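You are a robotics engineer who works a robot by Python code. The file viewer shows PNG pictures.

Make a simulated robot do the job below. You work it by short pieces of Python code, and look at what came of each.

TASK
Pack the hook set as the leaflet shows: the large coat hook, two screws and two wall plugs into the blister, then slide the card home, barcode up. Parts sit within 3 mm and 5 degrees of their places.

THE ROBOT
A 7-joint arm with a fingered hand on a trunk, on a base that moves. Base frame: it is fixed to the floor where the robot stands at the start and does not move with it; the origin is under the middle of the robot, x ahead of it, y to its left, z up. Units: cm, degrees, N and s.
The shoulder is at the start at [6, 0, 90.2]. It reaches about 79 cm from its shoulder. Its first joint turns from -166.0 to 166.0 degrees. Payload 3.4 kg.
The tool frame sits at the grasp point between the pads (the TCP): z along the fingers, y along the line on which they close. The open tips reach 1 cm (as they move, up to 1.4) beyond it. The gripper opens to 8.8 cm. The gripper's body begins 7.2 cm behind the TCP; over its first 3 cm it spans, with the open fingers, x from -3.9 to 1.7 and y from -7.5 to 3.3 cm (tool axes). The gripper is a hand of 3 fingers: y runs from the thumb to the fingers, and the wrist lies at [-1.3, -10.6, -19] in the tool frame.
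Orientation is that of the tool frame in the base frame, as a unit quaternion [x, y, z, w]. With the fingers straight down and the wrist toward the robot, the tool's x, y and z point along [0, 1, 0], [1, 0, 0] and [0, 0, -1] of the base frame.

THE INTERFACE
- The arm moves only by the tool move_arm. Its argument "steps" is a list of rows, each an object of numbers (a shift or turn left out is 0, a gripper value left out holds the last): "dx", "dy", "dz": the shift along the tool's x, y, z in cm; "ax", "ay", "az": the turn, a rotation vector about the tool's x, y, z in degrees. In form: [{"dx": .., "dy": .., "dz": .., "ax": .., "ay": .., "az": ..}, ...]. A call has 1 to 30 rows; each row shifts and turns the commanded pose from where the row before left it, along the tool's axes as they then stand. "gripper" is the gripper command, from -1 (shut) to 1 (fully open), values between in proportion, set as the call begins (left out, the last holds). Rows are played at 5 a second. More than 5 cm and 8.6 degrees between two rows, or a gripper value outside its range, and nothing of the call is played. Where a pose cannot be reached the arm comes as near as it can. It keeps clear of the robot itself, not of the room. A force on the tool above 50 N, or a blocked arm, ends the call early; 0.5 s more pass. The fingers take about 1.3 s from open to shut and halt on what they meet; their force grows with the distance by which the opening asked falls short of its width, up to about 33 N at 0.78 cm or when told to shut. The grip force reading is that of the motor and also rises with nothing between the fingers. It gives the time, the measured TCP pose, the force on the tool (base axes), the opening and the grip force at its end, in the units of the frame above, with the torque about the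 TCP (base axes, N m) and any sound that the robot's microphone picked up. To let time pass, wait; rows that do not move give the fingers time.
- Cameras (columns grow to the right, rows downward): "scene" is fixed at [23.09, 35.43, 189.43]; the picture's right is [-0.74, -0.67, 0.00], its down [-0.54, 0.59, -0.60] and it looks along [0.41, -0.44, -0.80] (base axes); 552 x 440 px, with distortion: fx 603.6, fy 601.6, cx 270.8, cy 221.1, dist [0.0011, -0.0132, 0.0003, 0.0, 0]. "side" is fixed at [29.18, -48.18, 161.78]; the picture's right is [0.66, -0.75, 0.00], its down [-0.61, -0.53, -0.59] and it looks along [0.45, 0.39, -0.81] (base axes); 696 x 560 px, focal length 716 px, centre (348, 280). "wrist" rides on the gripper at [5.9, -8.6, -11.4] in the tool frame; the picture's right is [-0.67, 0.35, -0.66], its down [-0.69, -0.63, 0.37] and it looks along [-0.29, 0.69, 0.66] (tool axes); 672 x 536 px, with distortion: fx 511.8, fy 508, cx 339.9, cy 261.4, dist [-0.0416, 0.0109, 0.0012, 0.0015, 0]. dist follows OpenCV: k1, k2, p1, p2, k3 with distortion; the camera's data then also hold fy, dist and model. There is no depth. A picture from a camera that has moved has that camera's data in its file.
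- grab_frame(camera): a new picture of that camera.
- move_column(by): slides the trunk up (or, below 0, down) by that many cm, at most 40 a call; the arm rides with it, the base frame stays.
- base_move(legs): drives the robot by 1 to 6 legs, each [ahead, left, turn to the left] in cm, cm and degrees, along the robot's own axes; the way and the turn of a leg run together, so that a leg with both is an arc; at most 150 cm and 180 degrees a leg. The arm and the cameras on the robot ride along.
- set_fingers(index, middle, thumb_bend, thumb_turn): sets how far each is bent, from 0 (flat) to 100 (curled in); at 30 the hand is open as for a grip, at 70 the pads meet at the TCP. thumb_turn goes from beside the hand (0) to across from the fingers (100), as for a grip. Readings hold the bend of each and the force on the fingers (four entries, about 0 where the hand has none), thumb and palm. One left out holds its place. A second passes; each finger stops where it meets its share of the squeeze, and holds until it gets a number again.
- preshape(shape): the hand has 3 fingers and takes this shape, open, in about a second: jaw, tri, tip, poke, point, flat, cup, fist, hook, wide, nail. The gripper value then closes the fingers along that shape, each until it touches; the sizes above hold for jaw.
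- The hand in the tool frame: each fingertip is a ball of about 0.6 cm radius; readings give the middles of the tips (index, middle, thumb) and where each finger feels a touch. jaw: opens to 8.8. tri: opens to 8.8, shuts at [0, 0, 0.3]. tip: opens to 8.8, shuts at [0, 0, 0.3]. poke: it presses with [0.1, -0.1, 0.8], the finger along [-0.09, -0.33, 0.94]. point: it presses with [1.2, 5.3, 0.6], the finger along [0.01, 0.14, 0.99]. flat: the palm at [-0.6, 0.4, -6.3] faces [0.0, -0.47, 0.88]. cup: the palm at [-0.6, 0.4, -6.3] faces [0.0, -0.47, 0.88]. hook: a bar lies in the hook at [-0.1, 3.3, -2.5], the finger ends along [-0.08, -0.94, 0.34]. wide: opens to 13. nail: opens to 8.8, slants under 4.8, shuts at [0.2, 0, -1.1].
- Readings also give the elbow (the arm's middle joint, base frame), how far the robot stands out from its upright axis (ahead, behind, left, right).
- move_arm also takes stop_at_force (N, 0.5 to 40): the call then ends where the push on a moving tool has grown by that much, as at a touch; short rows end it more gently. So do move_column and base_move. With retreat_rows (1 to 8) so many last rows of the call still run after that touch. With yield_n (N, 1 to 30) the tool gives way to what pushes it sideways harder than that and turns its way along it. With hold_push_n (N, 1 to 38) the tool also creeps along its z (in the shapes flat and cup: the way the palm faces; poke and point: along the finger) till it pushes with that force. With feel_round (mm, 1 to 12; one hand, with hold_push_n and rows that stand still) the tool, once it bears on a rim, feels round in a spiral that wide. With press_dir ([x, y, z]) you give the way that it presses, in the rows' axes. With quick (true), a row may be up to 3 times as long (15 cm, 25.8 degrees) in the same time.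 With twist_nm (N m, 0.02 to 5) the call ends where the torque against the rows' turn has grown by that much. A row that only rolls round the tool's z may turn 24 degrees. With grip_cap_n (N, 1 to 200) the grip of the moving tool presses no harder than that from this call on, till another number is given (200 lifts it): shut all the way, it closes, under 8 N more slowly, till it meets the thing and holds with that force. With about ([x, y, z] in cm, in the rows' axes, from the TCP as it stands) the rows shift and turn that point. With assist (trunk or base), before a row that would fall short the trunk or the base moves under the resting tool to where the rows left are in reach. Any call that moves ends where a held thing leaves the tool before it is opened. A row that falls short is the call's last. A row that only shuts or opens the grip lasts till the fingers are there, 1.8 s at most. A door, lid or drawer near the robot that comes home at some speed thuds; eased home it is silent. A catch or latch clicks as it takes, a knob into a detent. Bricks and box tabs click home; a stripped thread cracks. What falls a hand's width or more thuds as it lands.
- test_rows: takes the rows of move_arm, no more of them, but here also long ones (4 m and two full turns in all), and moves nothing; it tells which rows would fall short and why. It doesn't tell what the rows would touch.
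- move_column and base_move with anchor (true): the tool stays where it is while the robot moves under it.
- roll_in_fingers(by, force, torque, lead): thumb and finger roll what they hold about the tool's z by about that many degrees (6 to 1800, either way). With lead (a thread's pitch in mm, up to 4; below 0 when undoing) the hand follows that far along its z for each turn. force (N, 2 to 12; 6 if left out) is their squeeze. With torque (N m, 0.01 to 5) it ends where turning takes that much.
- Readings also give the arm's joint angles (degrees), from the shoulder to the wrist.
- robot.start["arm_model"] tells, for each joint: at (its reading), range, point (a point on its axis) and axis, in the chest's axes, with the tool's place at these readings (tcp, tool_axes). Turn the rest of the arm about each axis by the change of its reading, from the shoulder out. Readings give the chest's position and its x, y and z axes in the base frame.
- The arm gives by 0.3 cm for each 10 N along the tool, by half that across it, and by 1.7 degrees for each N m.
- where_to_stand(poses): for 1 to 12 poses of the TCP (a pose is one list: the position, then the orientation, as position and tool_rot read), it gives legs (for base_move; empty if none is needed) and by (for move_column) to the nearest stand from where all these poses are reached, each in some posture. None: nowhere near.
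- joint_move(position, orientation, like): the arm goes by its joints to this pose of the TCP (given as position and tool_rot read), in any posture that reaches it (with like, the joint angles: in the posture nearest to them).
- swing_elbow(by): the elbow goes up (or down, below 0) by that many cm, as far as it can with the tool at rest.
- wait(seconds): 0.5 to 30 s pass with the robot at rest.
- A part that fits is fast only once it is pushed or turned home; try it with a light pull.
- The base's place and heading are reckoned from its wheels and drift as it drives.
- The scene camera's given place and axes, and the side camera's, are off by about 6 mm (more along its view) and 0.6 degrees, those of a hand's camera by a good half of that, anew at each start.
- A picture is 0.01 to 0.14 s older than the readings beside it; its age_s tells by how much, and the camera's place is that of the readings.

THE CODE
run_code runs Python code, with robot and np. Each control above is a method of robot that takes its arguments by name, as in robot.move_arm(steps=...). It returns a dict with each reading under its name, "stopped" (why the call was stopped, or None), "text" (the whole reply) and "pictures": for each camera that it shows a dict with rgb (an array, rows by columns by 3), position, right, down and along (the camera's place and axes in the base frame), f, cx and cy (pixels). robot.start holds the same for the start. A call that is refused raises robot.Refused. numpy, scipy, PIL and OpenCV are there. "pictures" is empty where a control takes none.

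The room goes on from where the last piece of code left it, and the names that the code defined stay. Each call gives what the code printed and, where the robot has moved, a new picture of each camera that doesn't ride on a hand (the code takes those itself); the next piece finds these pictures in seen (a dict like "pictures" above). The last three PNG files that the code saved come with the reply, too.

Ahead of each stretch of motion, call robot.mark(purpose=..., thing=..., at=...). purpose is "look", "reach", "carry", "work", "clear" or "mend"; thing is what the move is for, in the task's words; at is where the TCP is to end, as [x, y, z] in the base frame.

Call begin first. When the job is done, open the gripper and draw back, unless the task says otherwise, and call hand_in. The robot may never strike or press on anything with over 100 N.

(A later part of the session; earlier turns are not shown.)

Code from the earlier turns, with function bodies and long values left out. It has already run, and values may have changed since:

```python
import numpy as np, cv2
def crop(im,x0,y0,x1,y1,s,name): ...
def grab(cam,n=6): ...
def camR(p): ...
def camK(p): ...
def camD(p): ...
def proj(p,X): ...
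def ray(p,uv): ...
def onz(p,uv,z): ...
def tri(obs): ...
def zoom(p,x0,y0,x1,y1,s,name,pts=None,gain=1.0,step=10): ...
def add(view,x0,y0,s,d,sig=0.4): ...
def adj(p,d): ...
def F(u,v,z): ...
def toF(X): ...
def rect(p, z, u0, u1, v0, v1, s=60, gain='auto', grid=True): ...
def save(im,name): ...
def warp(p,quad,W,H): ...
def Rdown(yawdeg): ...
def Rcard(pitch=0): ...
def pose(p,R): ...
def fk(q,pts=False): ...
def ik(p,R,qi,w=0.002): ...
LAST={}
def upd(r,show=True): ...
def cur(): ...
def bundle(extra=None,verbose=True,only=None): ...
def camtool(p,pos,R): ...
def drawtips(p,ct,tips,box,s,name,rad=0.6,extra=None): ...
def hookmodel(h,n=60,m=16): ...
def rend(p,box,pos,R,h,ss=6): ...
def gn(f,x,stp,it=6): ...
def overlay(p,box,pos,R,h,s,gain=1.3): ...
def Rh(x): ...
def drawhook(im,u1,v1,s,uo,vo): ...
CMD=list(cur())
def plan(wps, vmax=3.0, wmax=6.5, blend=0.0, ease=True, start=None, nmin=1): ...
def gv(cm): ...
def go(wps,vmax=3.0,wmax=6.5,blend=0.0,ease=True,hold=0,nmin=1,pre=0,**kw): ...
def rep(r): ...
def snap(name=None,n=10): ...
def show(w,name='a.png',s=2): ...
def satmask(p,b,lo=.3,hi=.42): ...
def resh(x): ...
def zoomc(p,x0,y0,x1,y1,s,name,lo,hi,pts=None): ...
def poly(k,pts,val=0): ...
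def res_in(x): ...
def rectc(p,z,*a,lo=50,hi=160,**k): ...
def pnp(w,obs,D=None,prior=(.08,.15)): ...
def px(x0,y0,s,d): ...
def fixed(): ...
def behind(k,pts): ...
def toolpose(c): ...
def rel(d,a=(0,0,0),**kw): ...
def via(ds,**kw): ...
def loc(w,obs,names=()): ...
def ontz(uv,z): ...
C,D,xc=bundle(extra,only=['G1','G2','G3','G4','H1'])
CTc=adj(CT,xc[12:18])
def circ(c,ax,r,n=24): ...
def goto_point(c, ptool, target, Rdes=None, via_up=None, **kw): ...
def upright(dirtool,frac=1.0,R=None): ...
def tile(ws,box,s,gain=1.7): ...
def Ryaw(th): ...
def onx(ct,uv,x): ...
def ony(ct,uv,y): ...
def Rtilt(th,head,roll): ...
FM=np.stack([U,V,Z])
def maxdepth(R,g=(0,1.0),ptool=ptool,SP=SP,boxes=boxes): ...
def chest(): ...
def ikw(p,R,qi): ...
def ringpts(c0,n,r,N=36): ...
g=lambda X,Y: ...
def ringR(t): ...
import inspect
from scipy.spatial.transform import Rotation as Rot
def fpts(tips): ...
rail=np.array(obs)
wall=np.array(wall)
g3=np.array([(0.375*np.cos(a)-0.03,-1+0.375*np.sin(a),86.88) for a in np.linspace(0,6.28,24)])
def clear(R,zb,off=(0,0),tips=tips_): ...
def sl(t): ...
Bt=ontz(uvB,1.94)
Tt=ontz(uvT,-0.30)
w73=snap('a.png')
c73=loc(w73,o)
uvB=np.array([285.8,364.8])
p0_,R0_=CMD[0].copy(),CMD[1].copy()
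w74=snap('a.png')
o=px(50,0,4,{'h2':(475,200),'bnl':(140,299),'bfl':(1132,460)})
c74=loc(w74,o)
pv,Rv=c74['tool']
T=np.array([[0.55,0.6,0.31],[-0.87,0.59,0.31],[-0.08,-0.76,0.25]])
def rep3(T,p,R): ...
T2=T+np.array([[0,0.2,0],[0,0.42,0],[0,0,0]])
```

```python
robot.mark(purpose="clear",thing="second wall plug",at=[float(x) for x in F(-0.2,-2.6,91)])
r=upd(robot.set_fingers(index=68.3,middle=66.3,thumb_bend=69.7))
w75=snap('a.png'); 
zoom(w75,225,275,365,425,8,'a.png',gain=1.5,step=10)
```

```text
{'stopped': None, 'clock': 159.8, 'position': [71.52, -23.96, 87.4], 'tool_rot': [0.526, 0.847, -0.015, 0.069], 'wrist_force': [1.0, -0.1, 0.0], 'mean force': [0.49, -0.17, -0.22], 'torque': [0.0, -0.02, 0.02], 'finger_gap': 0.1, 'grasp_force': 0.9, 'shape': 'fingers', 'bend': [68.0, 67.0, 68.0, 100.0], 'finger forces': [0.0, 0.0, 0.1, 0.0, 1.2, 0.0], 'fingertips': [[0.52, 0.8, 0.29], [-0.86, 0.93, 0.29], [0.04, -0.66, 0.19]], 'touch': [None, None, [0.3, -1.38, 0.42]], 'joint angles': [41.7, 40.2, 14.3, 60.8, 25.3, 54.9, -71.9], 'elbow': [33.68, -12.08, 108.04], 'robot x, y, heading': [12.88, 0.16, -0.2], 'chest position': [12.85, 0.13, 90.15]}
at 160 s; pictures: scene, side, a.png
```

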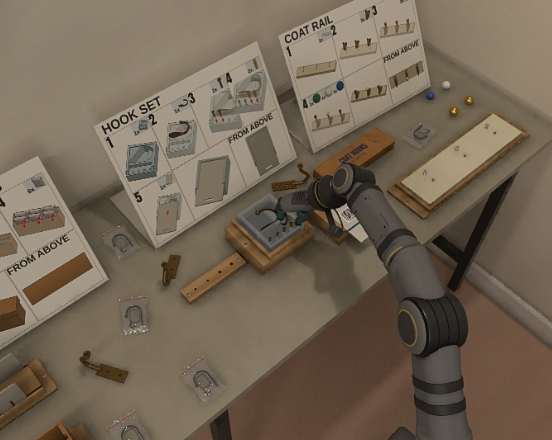

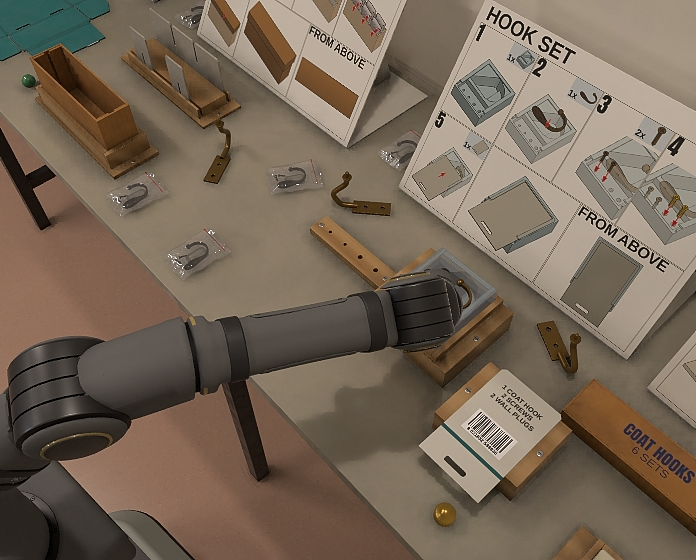

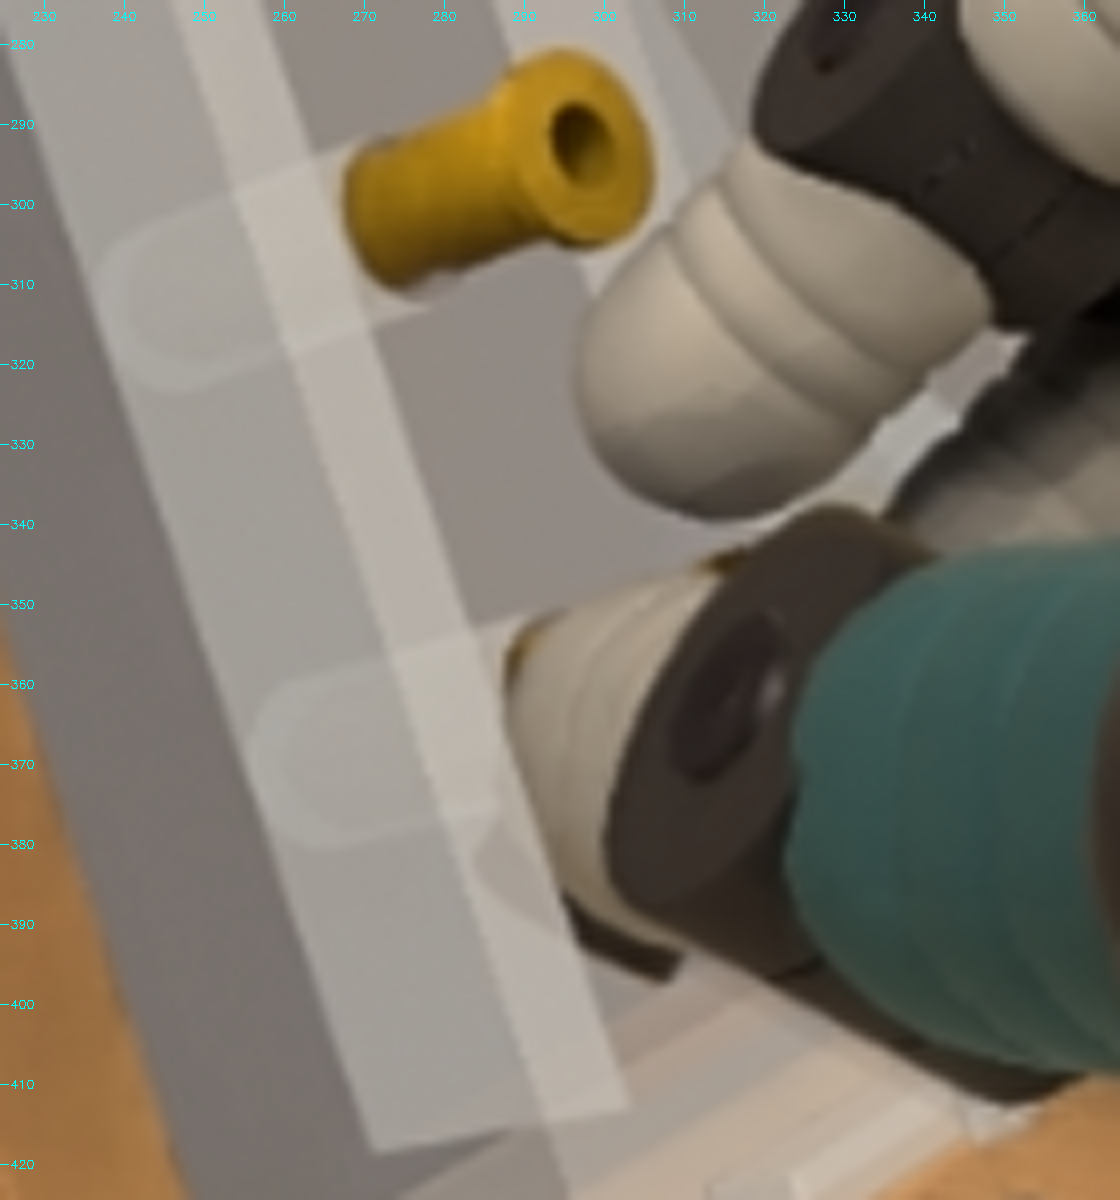

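```python
p0_,R0_=CMD[0].copy(),CMD[1].copy()
fm=lambda *a: FM.T@np.array(a,float)
rows1,end1,_=plan([(p0_+fm(0.1,0.06,0.3),R0_),(p0_+fm(0.2,0.28,0.95),R0_)],0.33,2.0,ease=False)
rows2,end2,_=plan([(p0_+fm(0.2,0.35,1.8),R0_),(p0_+fm(-0.3,0.35,4.2),R0_)],1.0,2.0,ease=True,start=end1)
print(len(rows1),len(rows2))
r=go([(p0_+fm(0.1,0.06,0.3),R0_),(p0_+fm(0.2,0.28,0.95),R0_),(p0_+fm(0.2,0.35,1.8),R0_),(p0_+fm(-0.3,0.35,4.0),R0_)],0.5,2.0,blend=0.2,stop_at_force=3.0)
w76=snap('a.png'); show(w76,'a.png',2)
```

```text
4 5
stopped None t 162.7 pos [ 71.3  -23.55  91.45] F [-0.64 -2.52 91.45] err [-0.04  0.    0.02] [ 0.33  0.02 -0.16]
{'wrist_force': [0.6, -0.8, 0.6], 'torque': [-0.03, -0.04, 0.02], 'finger_gap': 0.15, 'grasp_force': 0.1, 'shape': 'fingers', 'bend': [68.0, 66.0, 69.0, 100.0], 'finger forces': [0.1, 0.1, 0.1, 0.0, 0.0, 0.0], 'fingertips': [[0.52, 0.8, 0.29], [-0.91, 1.02, 0.33], [-0.03, -0.83, 0.32]], 'joint angles': [40.7, 38.6, 13.5, 55.9, 24.1, 60.5, -68.2], 'elbow': [33.74, -11.53, 108.35], "joints allow a turn about the tool's z of": [130.0, -20.0], 'chest position': [12.83, 0.13, 90.15]}
at 163 s; pictures: scene, side, a.png
```

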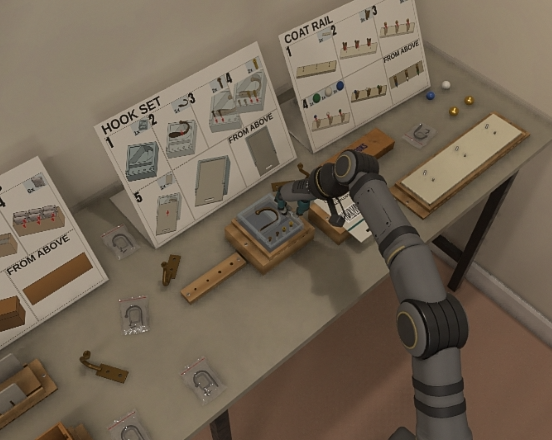

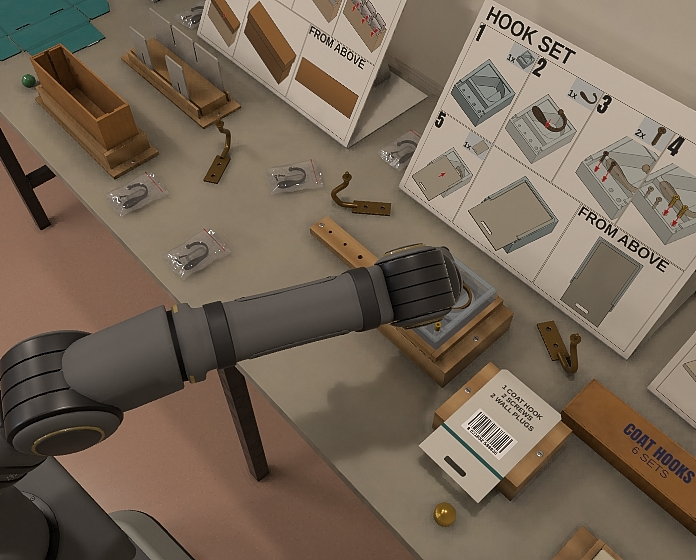

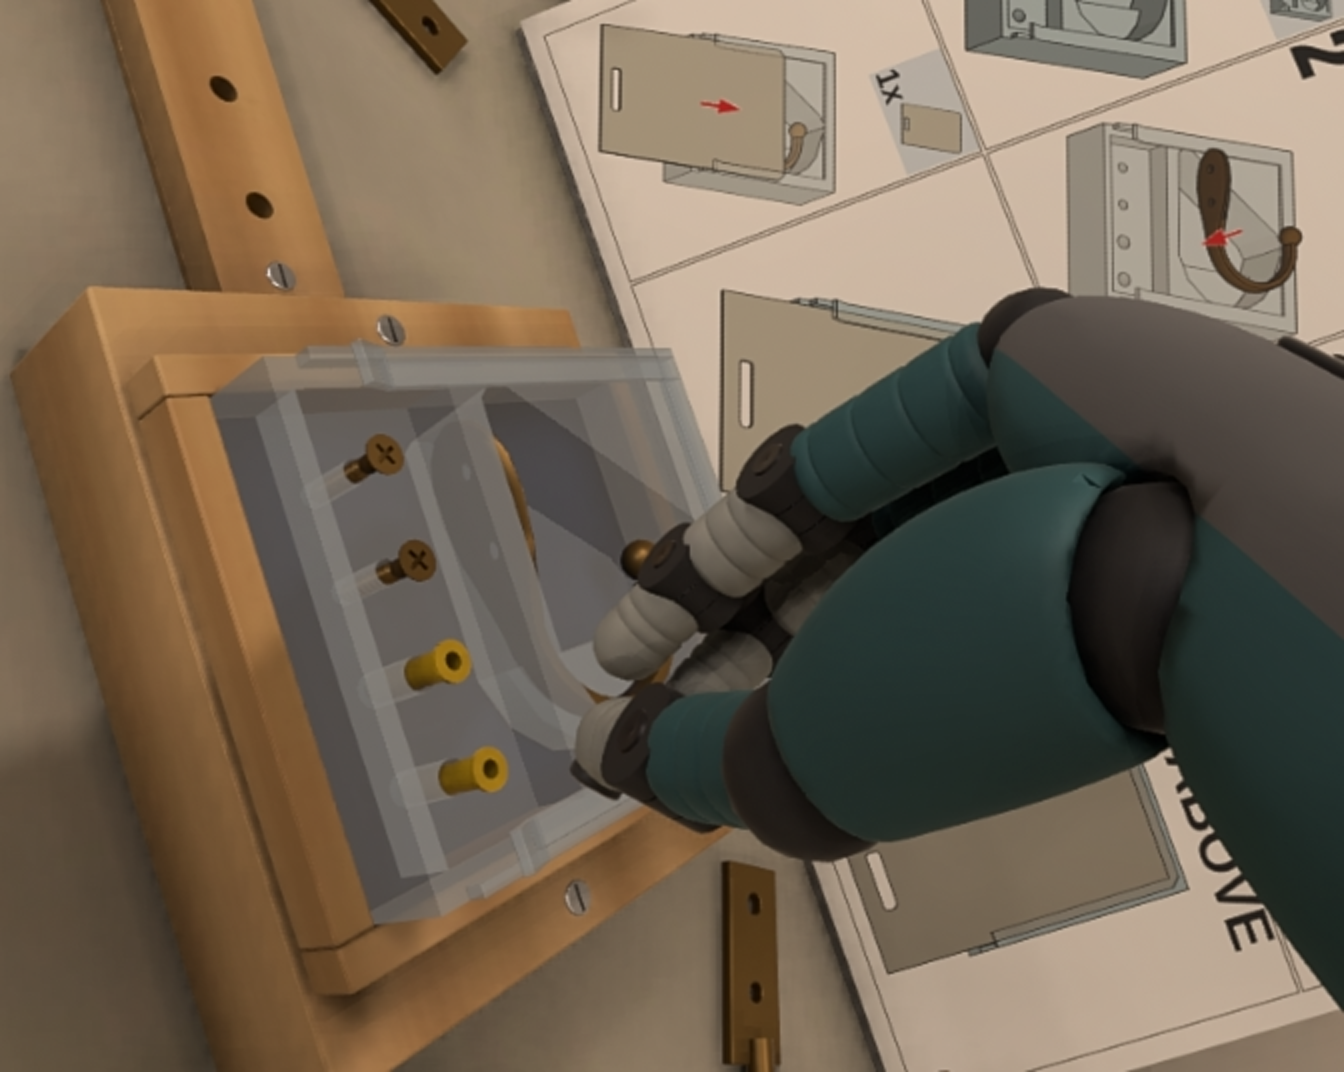

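```python
fx=fixed()
print(fx.keys(), type(C), C.keys() if isinstance(C,dict) else None)
zoom(fx['side'],405,350,585,540,6,'a.png',gain=1.2,step=10)
zoom(fx['scene'],295,170,405,260,10,'b.png',gain=1.2,step=10)
print(Rcard(0).round(3), Rcard(10).round(3))
```

```text
dict_keys(['side', 'scene']) <class 'dict'> dict_keys(['side', 'scene', 'w0', 'w1', 'w2', 'w3', 'w4', 'w5', 'w6', 'w8', 'w7', 'w9', 'w18', 'w22'])
[[-0.103 -0.     0.995]
 [-0.995  0.    -0.103]
 [ 0.    -1.     0.   ]] [[-0.103 -0.173  0.98 ]
 [-0.995  0.018 -0.101]
 [ 0.    -0.985 -0.174]]
at 163 s; pictures: a.png, b.png
```

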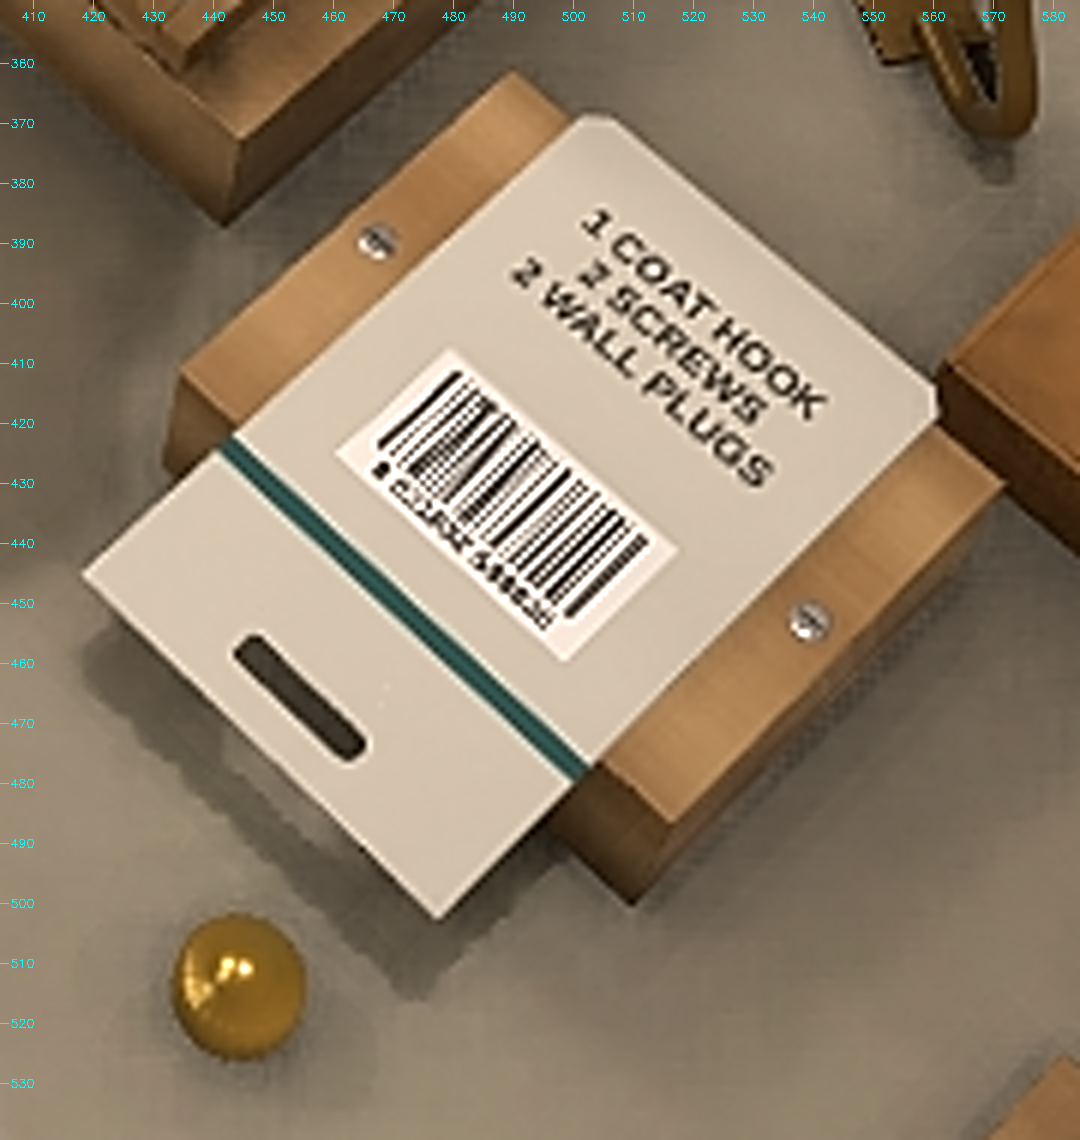

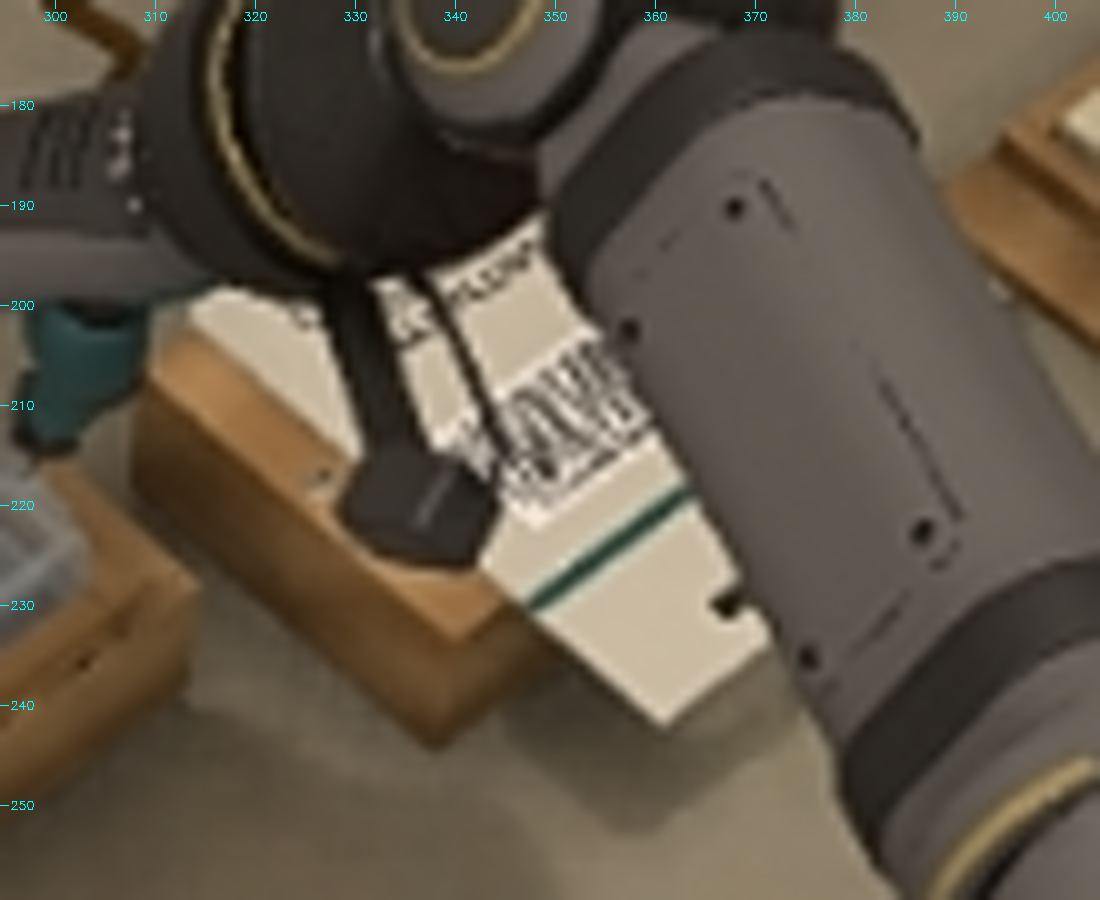

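```python
o=px(405,350,6,{'cnl':(82,574),'cnr':(437,920),'c1':(583,114),'c2':(610,116),'c3':(938,386),'c4':(940,413),'ball':(240,987),'dnl':(180,373),'dnr':(673,823),'dfl':(513,71),'dfr':(1006,482),'dnr0':(633,907)})
for k,uv in o.items():
    z={'ball':81.6,'dnr0':80.3}.get(k,84.72 if k[0]=='c' else 84.6)
    print(k,toF(onz(C['side'],uv,z)).round(2))
s0=robot.start['pictures']
zoom(s0['scene'],365,220,410,265,16,'a.png',step=5)
print(np.linalg.norm(onz(C['side'],o['ball'],81.6)-np.array(C['side']['position']))*133/6/716)
# finger joints in tool frame from the wrist picture
for nm,uv,xs in [('DIP',g(660,570),(0.9,1.1,1.3)),('PIP',g(765,470),(1.2,1.5,1.8)),('PIPout',g(790,432),(0.6,0.9,1.2)),('MCP',g(1030,300),(0.8,1.2,1.6)),('MCPfront',g(975,328),(0.6,0.9,1.2))]:
    print(nm,[onx(CTc,uv,x).round(2) for x in xs])
```

```text
cnl [-12.48 -11.95  84.72]
cnr [-12.56 -20.94  84.72]
c1 [  2.15 -11.96  84.72]
c2 [  2.52 -12.36  84.72]
c3 [  2.56 -20.59  84.72]
c4 [  2.13 -20.97  84.72]
ball [-15.08 -18.86  81.6 ]
dnl [ -8.02 -10.31  84.6 ]
dnr [ -7.98 -22.67  84.6 ]
dfl [  1.94 -10.3   84.6 ]
dfr [  1.96 -22.7   84.6 ]
dnr0 [ -8.02 -22.71  80.3 ]
2.630214699624285
DIP [array([ 0.9 ,  1.9 , -0.13]), array([ 1.1 ,  1.47, -0.58]), array([ 1.3 ,  1.04, -1.04])]
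PIP [array([ 1.2 ,  2.62, -2.42]), array([ 1.5 ,  1.87, -2.99]), array([ 1.8 ,  1.13, -3.57])]
PIPout [array([ 0.6 ,  5.03, -1.49]), array([ 0.9 ,  4.23, -2.05]), array([ 1.2 ,  3.44, -2.61])]
MCP [array([ 0.8 ,  4.2 , -6.34]), array([ 1.2 ,  3.16, -6.72]), array([ 1.6 ,  2.13, -7.11])]
MCPfront [array([ 0.6 ,  4.86, -5.22]), array([ 0.9 ,  4.07, -5.57]), array([ 1.2 ,  3.29, -5.91])]
at 163 s; pictures: a.png
```

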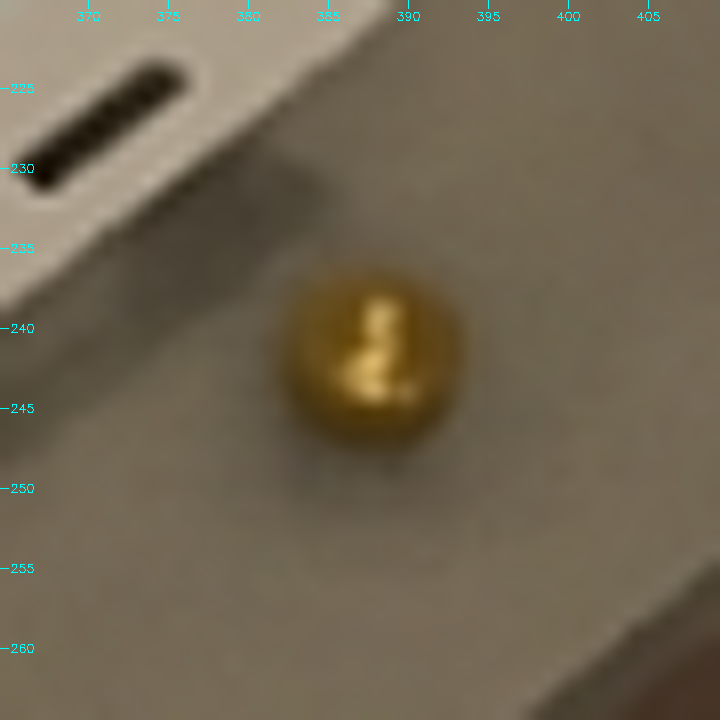

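```python
res=tri([(C['side'],o['ball']),(C['scene'],(387.7,242.0))]); print(res)
ball=res[0] if isinstance(res,tuple) else res
print(toF(ball))
qn=np.array(LAST['joint angles'],float)
print(qn)
out=ikw(CMD[0],CMD[1],qn); print(out)
Rg=Rcard(10)
print('angle',Rot.from_matrix(CMD[1].T@Rg).as_rotvec(degrees=True), np.degrees(Rot.from_matrix(CMD[1].T@Rg).magnitude()))
print(FM@Rot.from_matrix(Rg@CMD[1].T).as_rotvec(degrees=True))
```

```text
(array([ 55.453735  , -38.23301887,  80.9514253 ]), [array([-0.1,  0.1]), array([-0.1, -0.1])])
[-14.89271302 -18.75770325  80.9514253 ]
[ 40.7  38.6  13.5  55.9  24.1  60.5 -68.2]
(array([ 40.81992967,  38.36667567,  13.60731974,  56.10920079,
        24.15767698,  60.43054552, -68.58532337]), np.float64(1.5100517233057385e-05))
angle [  20.68190825  -91.0590002  -118.4543856 ] 150.83409532656574
[-100.84256787  -20.68190825  110.24499757]
at 163 s; pictures: none, as the robot has not moved
```

```python
am=robot.start['arm_model']
print(am if not isinstance(am,dict) else {k:(v if k!='joints' else [(j['range']) for j in v]) for k,v in am.items()})
Pg=F(-10.7,-14.6,84.72)
rng=np.random.default_rng(0)
sols=[]
for i in range(60):
    qi=qn+rng.normal(0,1,7)*np.array([40,20,40,30,90,50,90])
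    try: q,e=ikw(Pg,Rg,qi)
    except Exception as ex: continue
    if e<0.01: sols.append(q)
sols=np.array(sols)
d=np.abs(sols-qn).max(1)
for q,dd in zip(sols[np.argsort(d)],np.sort(d)): print(q.round(0),dd.round(0))
```

```text
{'at': [-0.34, -12.28, -17.28, 97.46, 8.1, 59.0, -19.69], 'range': [[-164.0, 164.0], [-84.0, 118.0], [-147.0, 147.0], [2.0, 147.0], [-164.0, 164.0], [-115.0, 115.0], [-172.0, 172.0]], 'point': [[6.04, -0.03, -15.32], [6.05, -0.04, 0.03], [4.4, -0.05, 7.67], [3.73, -1.08, 26.17], [12.92, -4.08, 30.31], [33.08, -10.19, 31.87], [37.29, -10.18, 26.28]], 'axis': [[-0.0006, 0.0004, -1.0], [-0.0059, 1.0, 0.0004], [-0.2121, -0.0016, 0.9772], [0.2846, 0.9565, 0.0634], [0.9545, -0.2889, 0.0738], [0.2692, 0.9414, 0.203], [0.6014, 0.0003, -0.7989]], 'slides': [False, False, False, False, False, False, False], 'tcp': [43.66, -8.91, 12.89], 'tool_axes': [[0.0001, 1.0, 0.0004], [1.0, -0.0001, -0.0005], [-0.0005, 0.0004, -1.0]]}
[111.  62.  86. 104. 122. -37.  -8.] 98.0
[  3.  36. -62. 104. -95. -58. -98.] 119.0
[  15.   27.  -44.  104. -105.  -49.  -96.] 129.0
[  23.   24.  -34.  104. -109.  -45.  -94.] 134.0
[  30.   23.  -26.  104. -113.  -43.  -93.] 137.0
[  32.   22.  -23.  104. -114.  -42.  -92.] 138.0
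[105.  41.  68. 104. 164. -26. -36.] 140.0
[105.  41.  68. 104. 164. -26. -36.] 140.0
[105.  41.  68. 104. 164. -26. -36.] 140.0
[105.  41.  68. 104. 164. -26. -36.] 140.0
[  47.   21.   -6.  104. -121.  -38.  -89.] 145.0
[  47.   21.   -5.  104. -122.  -38.  -89.] 146.0
[  55.   21.    3.  104. -126.  -36.  -86.] 150.0
[  55.   21.    4.  104. -126.  -36.  -86.] 150.0
[ 15.  27. -44. 104.  75.  49.  84.] 153.0
[ 28.  23. -28. 104.  68.  44.  87.] 155.0
[ 31.  23. -25. 104.  67.  43.  87.] 156.0
[ 32.  22. -23. 104.  66.  42.  88.] 156.0
[ 33.  22. -23. 104.  66.  42.  88.] 156.0
[ 40.  21. -14. 104.  62.  40.  90.] 158.0
[ 40.  21. -14. 104.  62.  40.  90.] 158.0
[ 47.  21.  -6. 104.  58.  38.  91.] 160.0
[ 48.  21.  -5. 104.  58.  38.  91.] 160.0
[  71.   22.   22.  104. -136.  -32.  -80.] 160.0
[ 53.  21.   1. 104.  55.  36.  93.] 161.0
[ 57.  21.   6. 104.  53.  35.  94.] 163.0
[ 65.  22.  15. 104.  48.  33.  97.] 165.0
[ 75.  23.  27. 104.  41.  31. 102.] 170.0
[ 76.  23.  28. 104.  41.  31. 102.] 170.0
[100.  35.  60. 104.   3.  25. 130.] 198.0
[100.  35.  60. 104.   2.  25. 130.] 198.0
[-164.  -27.  137.  104.   75.   49.   85.] 205.0
at 163 s; pictures: none, as the robot has not moved
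```

```python
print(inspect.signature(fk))
t_=fk(qn); print(type(t_),[np.shape(x) for x in t_])
Rg=Rcard(12)
Ppre=F(-16.2,-14.5,85.3)
qp,e=ikw(Ppre,Rg,np.array([45,21,-8,110,58,38,90.])); print(qp,e)
print(fk(qn)[0],CMD[0])
```

```text
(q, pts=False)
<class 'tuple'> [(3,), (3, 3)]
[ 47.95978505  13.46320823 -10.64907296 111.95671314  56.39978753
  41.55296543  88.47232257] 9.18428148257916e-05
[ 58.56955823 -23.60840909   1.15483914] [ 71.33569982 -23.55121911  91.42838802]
at 163 s; pictures: none, as the robot has not moved
```

```python
qs,_=ikw(CMD[0],CMD[1],qn)
offc=CMD[0]-fk(qs)[0]
dRc=CMD[1]@fk(qs)[1].T
print(offc,Rot.from_matrix(dRc).as_rotvec(degrees=True))
for t in np.linspace(0,1,11):
    q=qs+(qp-qs)*t
    p,R=fk(q); p=p+offc
    print(round(t,1),toF(p).round(1),'z',(FM@R[:,2]).round(2),'y',(FM@R[:,1]).round(2),'cam',toF(p+R@np.array([5.9,-8.6,-11.4])).round(1))
```

```text
[1.28014450e+01 5.97969092e-02 9.01558464e+01] [-4.61668534e-06 -5.74839901e-03 -6.87546617e-02]
0.0 [-0.6 -2.5 91.4] z [ 0.11 -0.09 -0.99] y [0.84 0.54 0.04] cam [-12.2  -1.2 101.5]
0.1 [-2.  -2.4 90.6] z [ 0.02  0.09 -1.  ] y [0.96 0.29 0.05] cam [-12.2  -0.3 102. ]
0.2 [-3.3 -2.5 89.9] z [-0.01  0.28 -0.96] y [ 1.    0.01 -0.  ] cam [-11.9  -0.2 102.5]
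0.3 [-4.4 -2.9 89.5] z [ 0.03  0.46 -0.89] y [ 0.96 -0.26 -0.1 ] cam [-11.4  -1.  103.1]
0.4 [-5.4 -3.7 89.1] z [ 0.13  0.61 -0.78] y [ 0.84 -0.49 -0.24] cam [-11.   -2.8 103.5]
0.5 [-6.4 -4.8 88.8] z [ 0.28  0.7  -0.66] y [ 0.65 -0.64 -0.4 ] cam [-11.1  -5.4 103.5]
0.6 [-7.6 -6.4 88.4] z [ 0.47  0.71 -0.52] y [ 0.42 -0.7  -0.57] cam [-12.   -8.7 103.1]
0.7 [-9.1 -8.3 88. ] z [ 0.66  0.64 -0.4 ] y [ 0.18 -0.65 -0.73] cam [-13.9 -12.3 102.1]
0.8 [-10.9 -10.4  87.3] z [ 0.82  0.48 -0.3 ] y [-0.02 -0.51 -0.86] cam [-16.8 -15.7 100.6]
0.9 [-13.3 -12.5  86.4] z [ 0.94  0.26 -0.23] y [-0.16 -0.28 -0.95] cam [-20.8 -18.6  98.5]
1.0 [-16.2 -14.5  85.3] z [ 0.98  0.   -0.21] y [-0.21 -0.   -0.98] cam [-25.5 -20.4  96.1]
at 163 s; pictures: none, as the robot has not moved
```

```python
def rows_from(poses,start):
    rows=[];p,R=start
    for p2,R2 in poses:
        d=R.T@(p2-p); a=Rot.from_matrix(R.T@R2).as_rotvec(degrees=True)
        rows.append(dict(dx=float(d[0]),dy=float(d[1]),dz=float(d[2]),ax=float(a[0]),ay=float(a[1]),az=float(a[2])))
        p,R=p2,R2
    return rows
N=27
wv=np.ones(N); wv[0]=0.45;wv[1]=0.8;wv[-1]=0.4;wv[-2]=0.75
ts=np.cumsum(wv)/wv.sum()
P0=toF(CMD[0]);P1=np.array([-7,-3,93.2]);P2=np.array([-17.3,-11,89.8]);P3=toF(Ppre)
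Rend=fk(qp)[1]
poses=[]
for t in ts:
    b=(1-t)**3*P0+3*(1-t)**2*t*P1+3*(1-t)*t*t*P2+t**3*P3
    Rq=fk(qs+(qp-qs)*t)[1]
    c0=Rot.from_matrix(CMD[1]@fk(qs)[1].T).as_rotvec(); c1=Rot.from_matrix(Rg@Rend.T).as_rotvec()
    poses.append((F(*b),Rot.from_rotvec(c0*(1-t)+c1*t).as_matrix()@Rq))
rowsA=rows_from(poses,CMD)
print(max(np.linalg.norm([r_['ax'],r_['ay'],r_['az']]) for r_ in rowsA),max(np.linalg.norm([r_['dx'],r_['dy'],r_['dz']]) for r_ in rowsA))
print(robot.test_rows(steps=rowsA)['text'])
# rest of the sequence, coarse
seq=[poses[i] for i in (3,7,11,15,19,23,26)]+[(F(-10.8,-14.5,84.7),Rg),(F(-11.5,-14,87),Rcard(4)),(F(-14.5,-8,88.6),Rcard(0)),(F(-15.3,1.95,88),Rcard(0)),(F(-15.3,1.95,87.3),Rcard(0)),(F(-4.5,1.95,87.3),Rcard(0)),(F(-12,1.95,88),Rcard(0))]
print(robot.test_rows(steps=rows_from(seq,CMD))['text'])
q=qs
for p,R in seq:
    q,e=ikw(p,R,q); print(toF(p).round(1),q.round(0),round(e,3))
```

```text
8.721611585463055 1.0154950622487204
every row is in reach
fingertips at the last pose, as now bent (base frame): [[54.6, -34.4, 84.4], [54.7, -32.9, 84.2], [55.0, -33.9, 85.9]]
every row is in reach
fingertips at the last pose, as now bent (base frame): [[60.7, -18.5, 87.1], [60.8, -17.0, 86.9], [60.7, -17.9, 88.7]]
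[-3.2 -3.  91.9] [ 43.  34.  10.  63.  29.  60. -48.] 0.0
[-6.7 -4.5 91.8] [ 45.  28.   5.  73.  35.  59. -26.] 0.0
[-10.1  -6.5  91.1] [48. 22.  0. 84. 40. 57. -4.] 0.0
[-13.   -8.9  89.9] [50. 18. -4. 95. 45. 55. 19.] 0.0
[-15.2 -11.3  88.3] [ 50.  15.  -8. 104.  50.  51.  44.] 0.0
[-16.2 -13.5  86.4] [ 49.  13. -11. 110.  54.  45.  72.] 0.0
[-16.2 -14.5  85.3] [ 47.  13. -11. 112.  57.  42.  88.] 0.0
[-10.8 -14.5  84.7] [ 43.  21. -10. 103.  56.  39.  95.] 0.0
[-11.5 -14.   87. ] [ 47.  17.  -8. 109.  69.  39.  81.] 0.001
[-14.5  -8.   88.6] [ 46.   3.  -6. 126.  78.  36.  73.] 0.001
[-15.3   2.   88. ] [ 39. -10.   2. 141.  90.  24.  71.] 0.001
[-15.3   2.   87.3] [ 38.  -9.   2. 142.  93.  24.  67.] 0.0
[-4.5  1.9 87.3] [ 33.  10.   6. 120.  93.  16.  73.] 0.001
[-12.   2.  88.] [ 36.  -4.   3. 135.  92.  21.  71.] 0.0
at 163 s; pictures: scene, side
```

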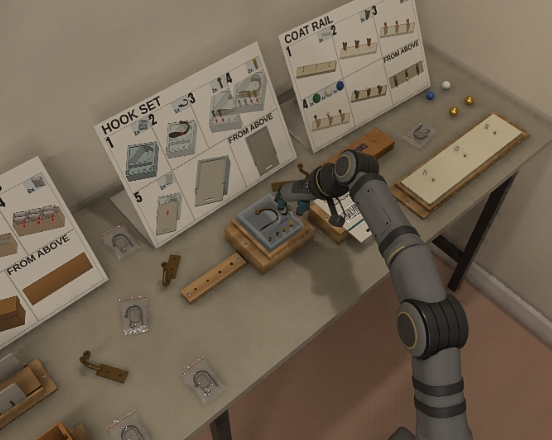

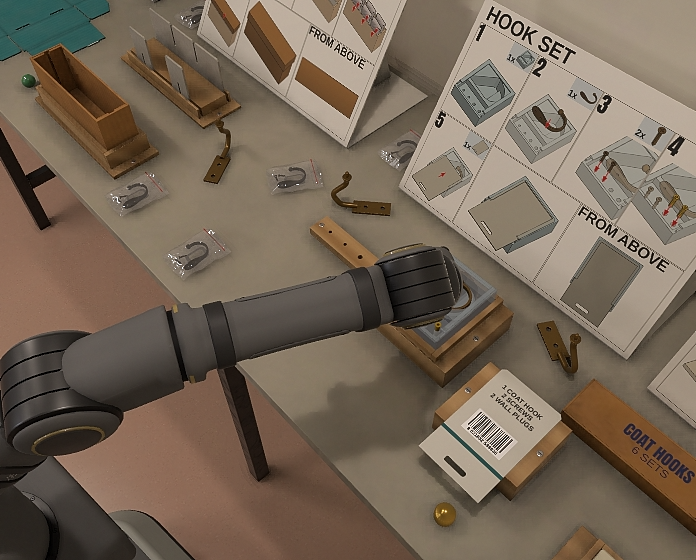

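```python
N=29
wv=np.ones(N); wv[0]=0.45;wv[1]=0.8;wv[-1]=0.4;wv[-2]=0.75
ts=np.cumsum(wv)/wv.sum()
poses=[]
for t in ts:
    b=(1-t)**3*P0+3*(1-t)**2*t*P1+3*(1-t)*t*t*P2+t**3*P3
    Rq=fk(qs+(qp-qs)*t)[1]
    poses.append((F(*b),Rot.from_rotvec(c0*(1-t)+c1*t).as_matrix()@Rq))
rowsA=rows_from(poses,CMD)
mx=max(np.linalg.norm([r_['ax'],r_['ay'],r_['az']]) for r_ in rowsA); print(mx)
assert mx<8.55
robot.mark(purpose="reach",thing="card",at=[float(x) for x in F(-10.8,-14.5,84.7)])
r=robot.move_arm(steps=rowsA,gripper=float(gv(1.6)),grip_cap_n=14)
CMD[0],CMD[1]=poses[-1][0].copy(),poses[-1][1].copy()
upd(r)
print(r['text'])
print(toF(np.array(r['position'])),toF(CMD[0]))
w77=snap('a.png'); show(w77,'a.png',2)
```

```text
8.088391914004234
{'stopped': None, 'clock': 169.2, 'position': [54.5, -33.93, 85.27], 'tool_rot': [-0.519, 0.579, -0.467, 0.42], 'wrist_force': [-0.4, 0.2, 0.2], 'torque': [-0.02, -0.01, -0.03], 'finger_gap': 1.5, 'grasp_force': 0.0, 'shape': 'tri', 'bend': [63.0, 63.0, 63.0, 100.0], 'finger forces': [0.0, 0.0, 0.1, 0.0, 0.0, 0.0], 'fingertips': [[0.79, 1.42, 0.35], [-0.69, 1.49, 0.3], [-0.06, -1.53, 0.33]], 'joint angles': [46.3, 13.7, -12.4, 111.8, 56.8, 41.8, 88.6], 'elbow': [24.73, -7.45, 114.53], "joints allow a turn about the tool's z of": [130.0, -30.0], 'robot x, y, heading': [12.88, 0.16, -0.2], 'chest position': [12.8, 0.13, 90.15]}
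clock: 169.2
position: [54.5, -33.93, 85.27]
tool_rot: [-0.519, 0.579, -0.467, 0.42]
wrist_force: [-0.4, 0.2, 0.2]
torque: [-0.02, -0.01, -0.03]
finger_gap: 1.5
grasp_force: 0.0
shape: tri
bend: [63.0, 63.0, 63.0, 100.0]
finger forces: [0.0, 0.0, 0.1, 0.0, 0.0, 0.0]
fingertips: [[0.79, 1.42, 0.35], [-0.69, 1.49, 0.3], [-0.06, -1.53, 0.33]]
joint angles: [46.3, 13.7, -12.4, 111.8, 56.8, 41.8, 88.6]
elbow: [24.73, -7.45, 114.53]
joints allow a turn about the tool's z of: [130.0, -30.0]
trunk travel left (down, up): [-37.5, 21.5]
robot x, y, heading: [12.88, 0.16, -0.2]
stands out: [43.3, 25.9, 24.0, 40.6]
chest position: [12.8, 0.13, 90.15]
chest axes: [[1.0, -0.0012, 0.0005], [0.0012, 1.0, 0.0], [-0.0005, 0.0, 1.0]]
[-16.28371413 -14.5755151   85.27      ] [-16.2 -14.5  85.3]
at 169 s; pictures: scene, side, a.png
```

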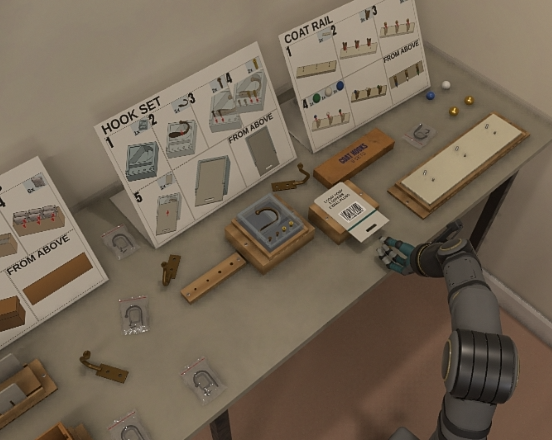

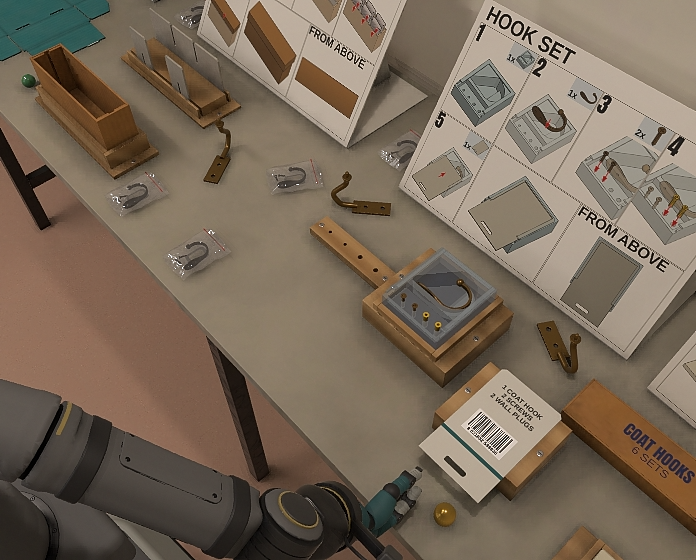

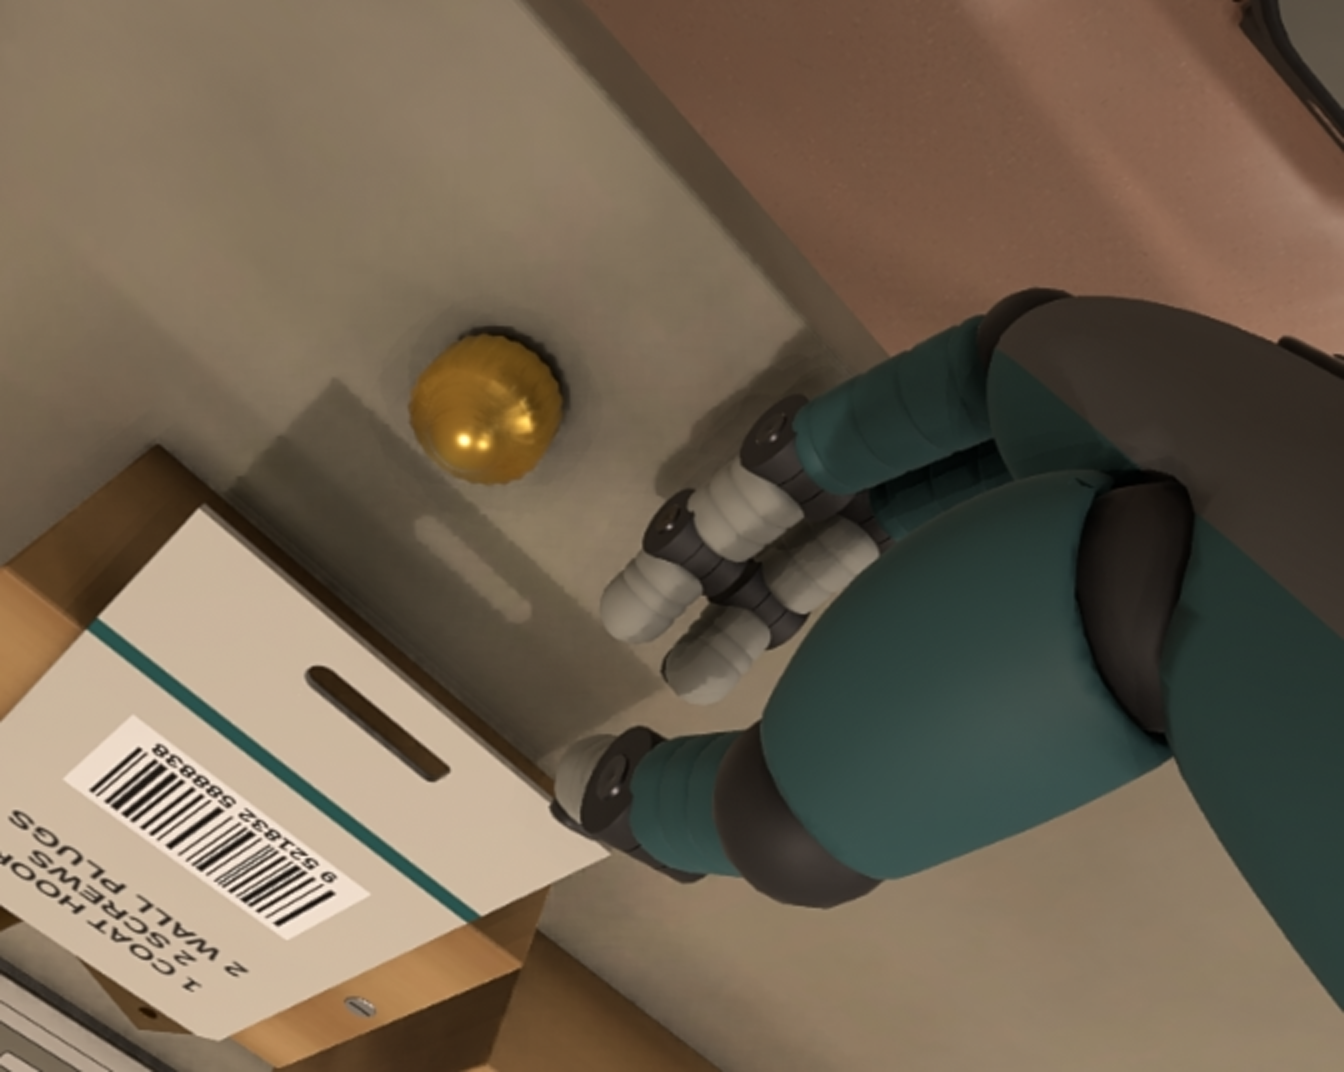

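```python
zoom(w77,0,210,160,370,7,'a.png',gain=1.3,step=10)
zoom(w77,90,380,320,536,5,'b.png',gain=1.3,step=10)
fx=fixed()
zoom(fx['side'],355,235,520,395,7,'c.png',gain=1.4,step=10)
```

```text
at 169 s; pictures: a.png, b.png, c.png
```

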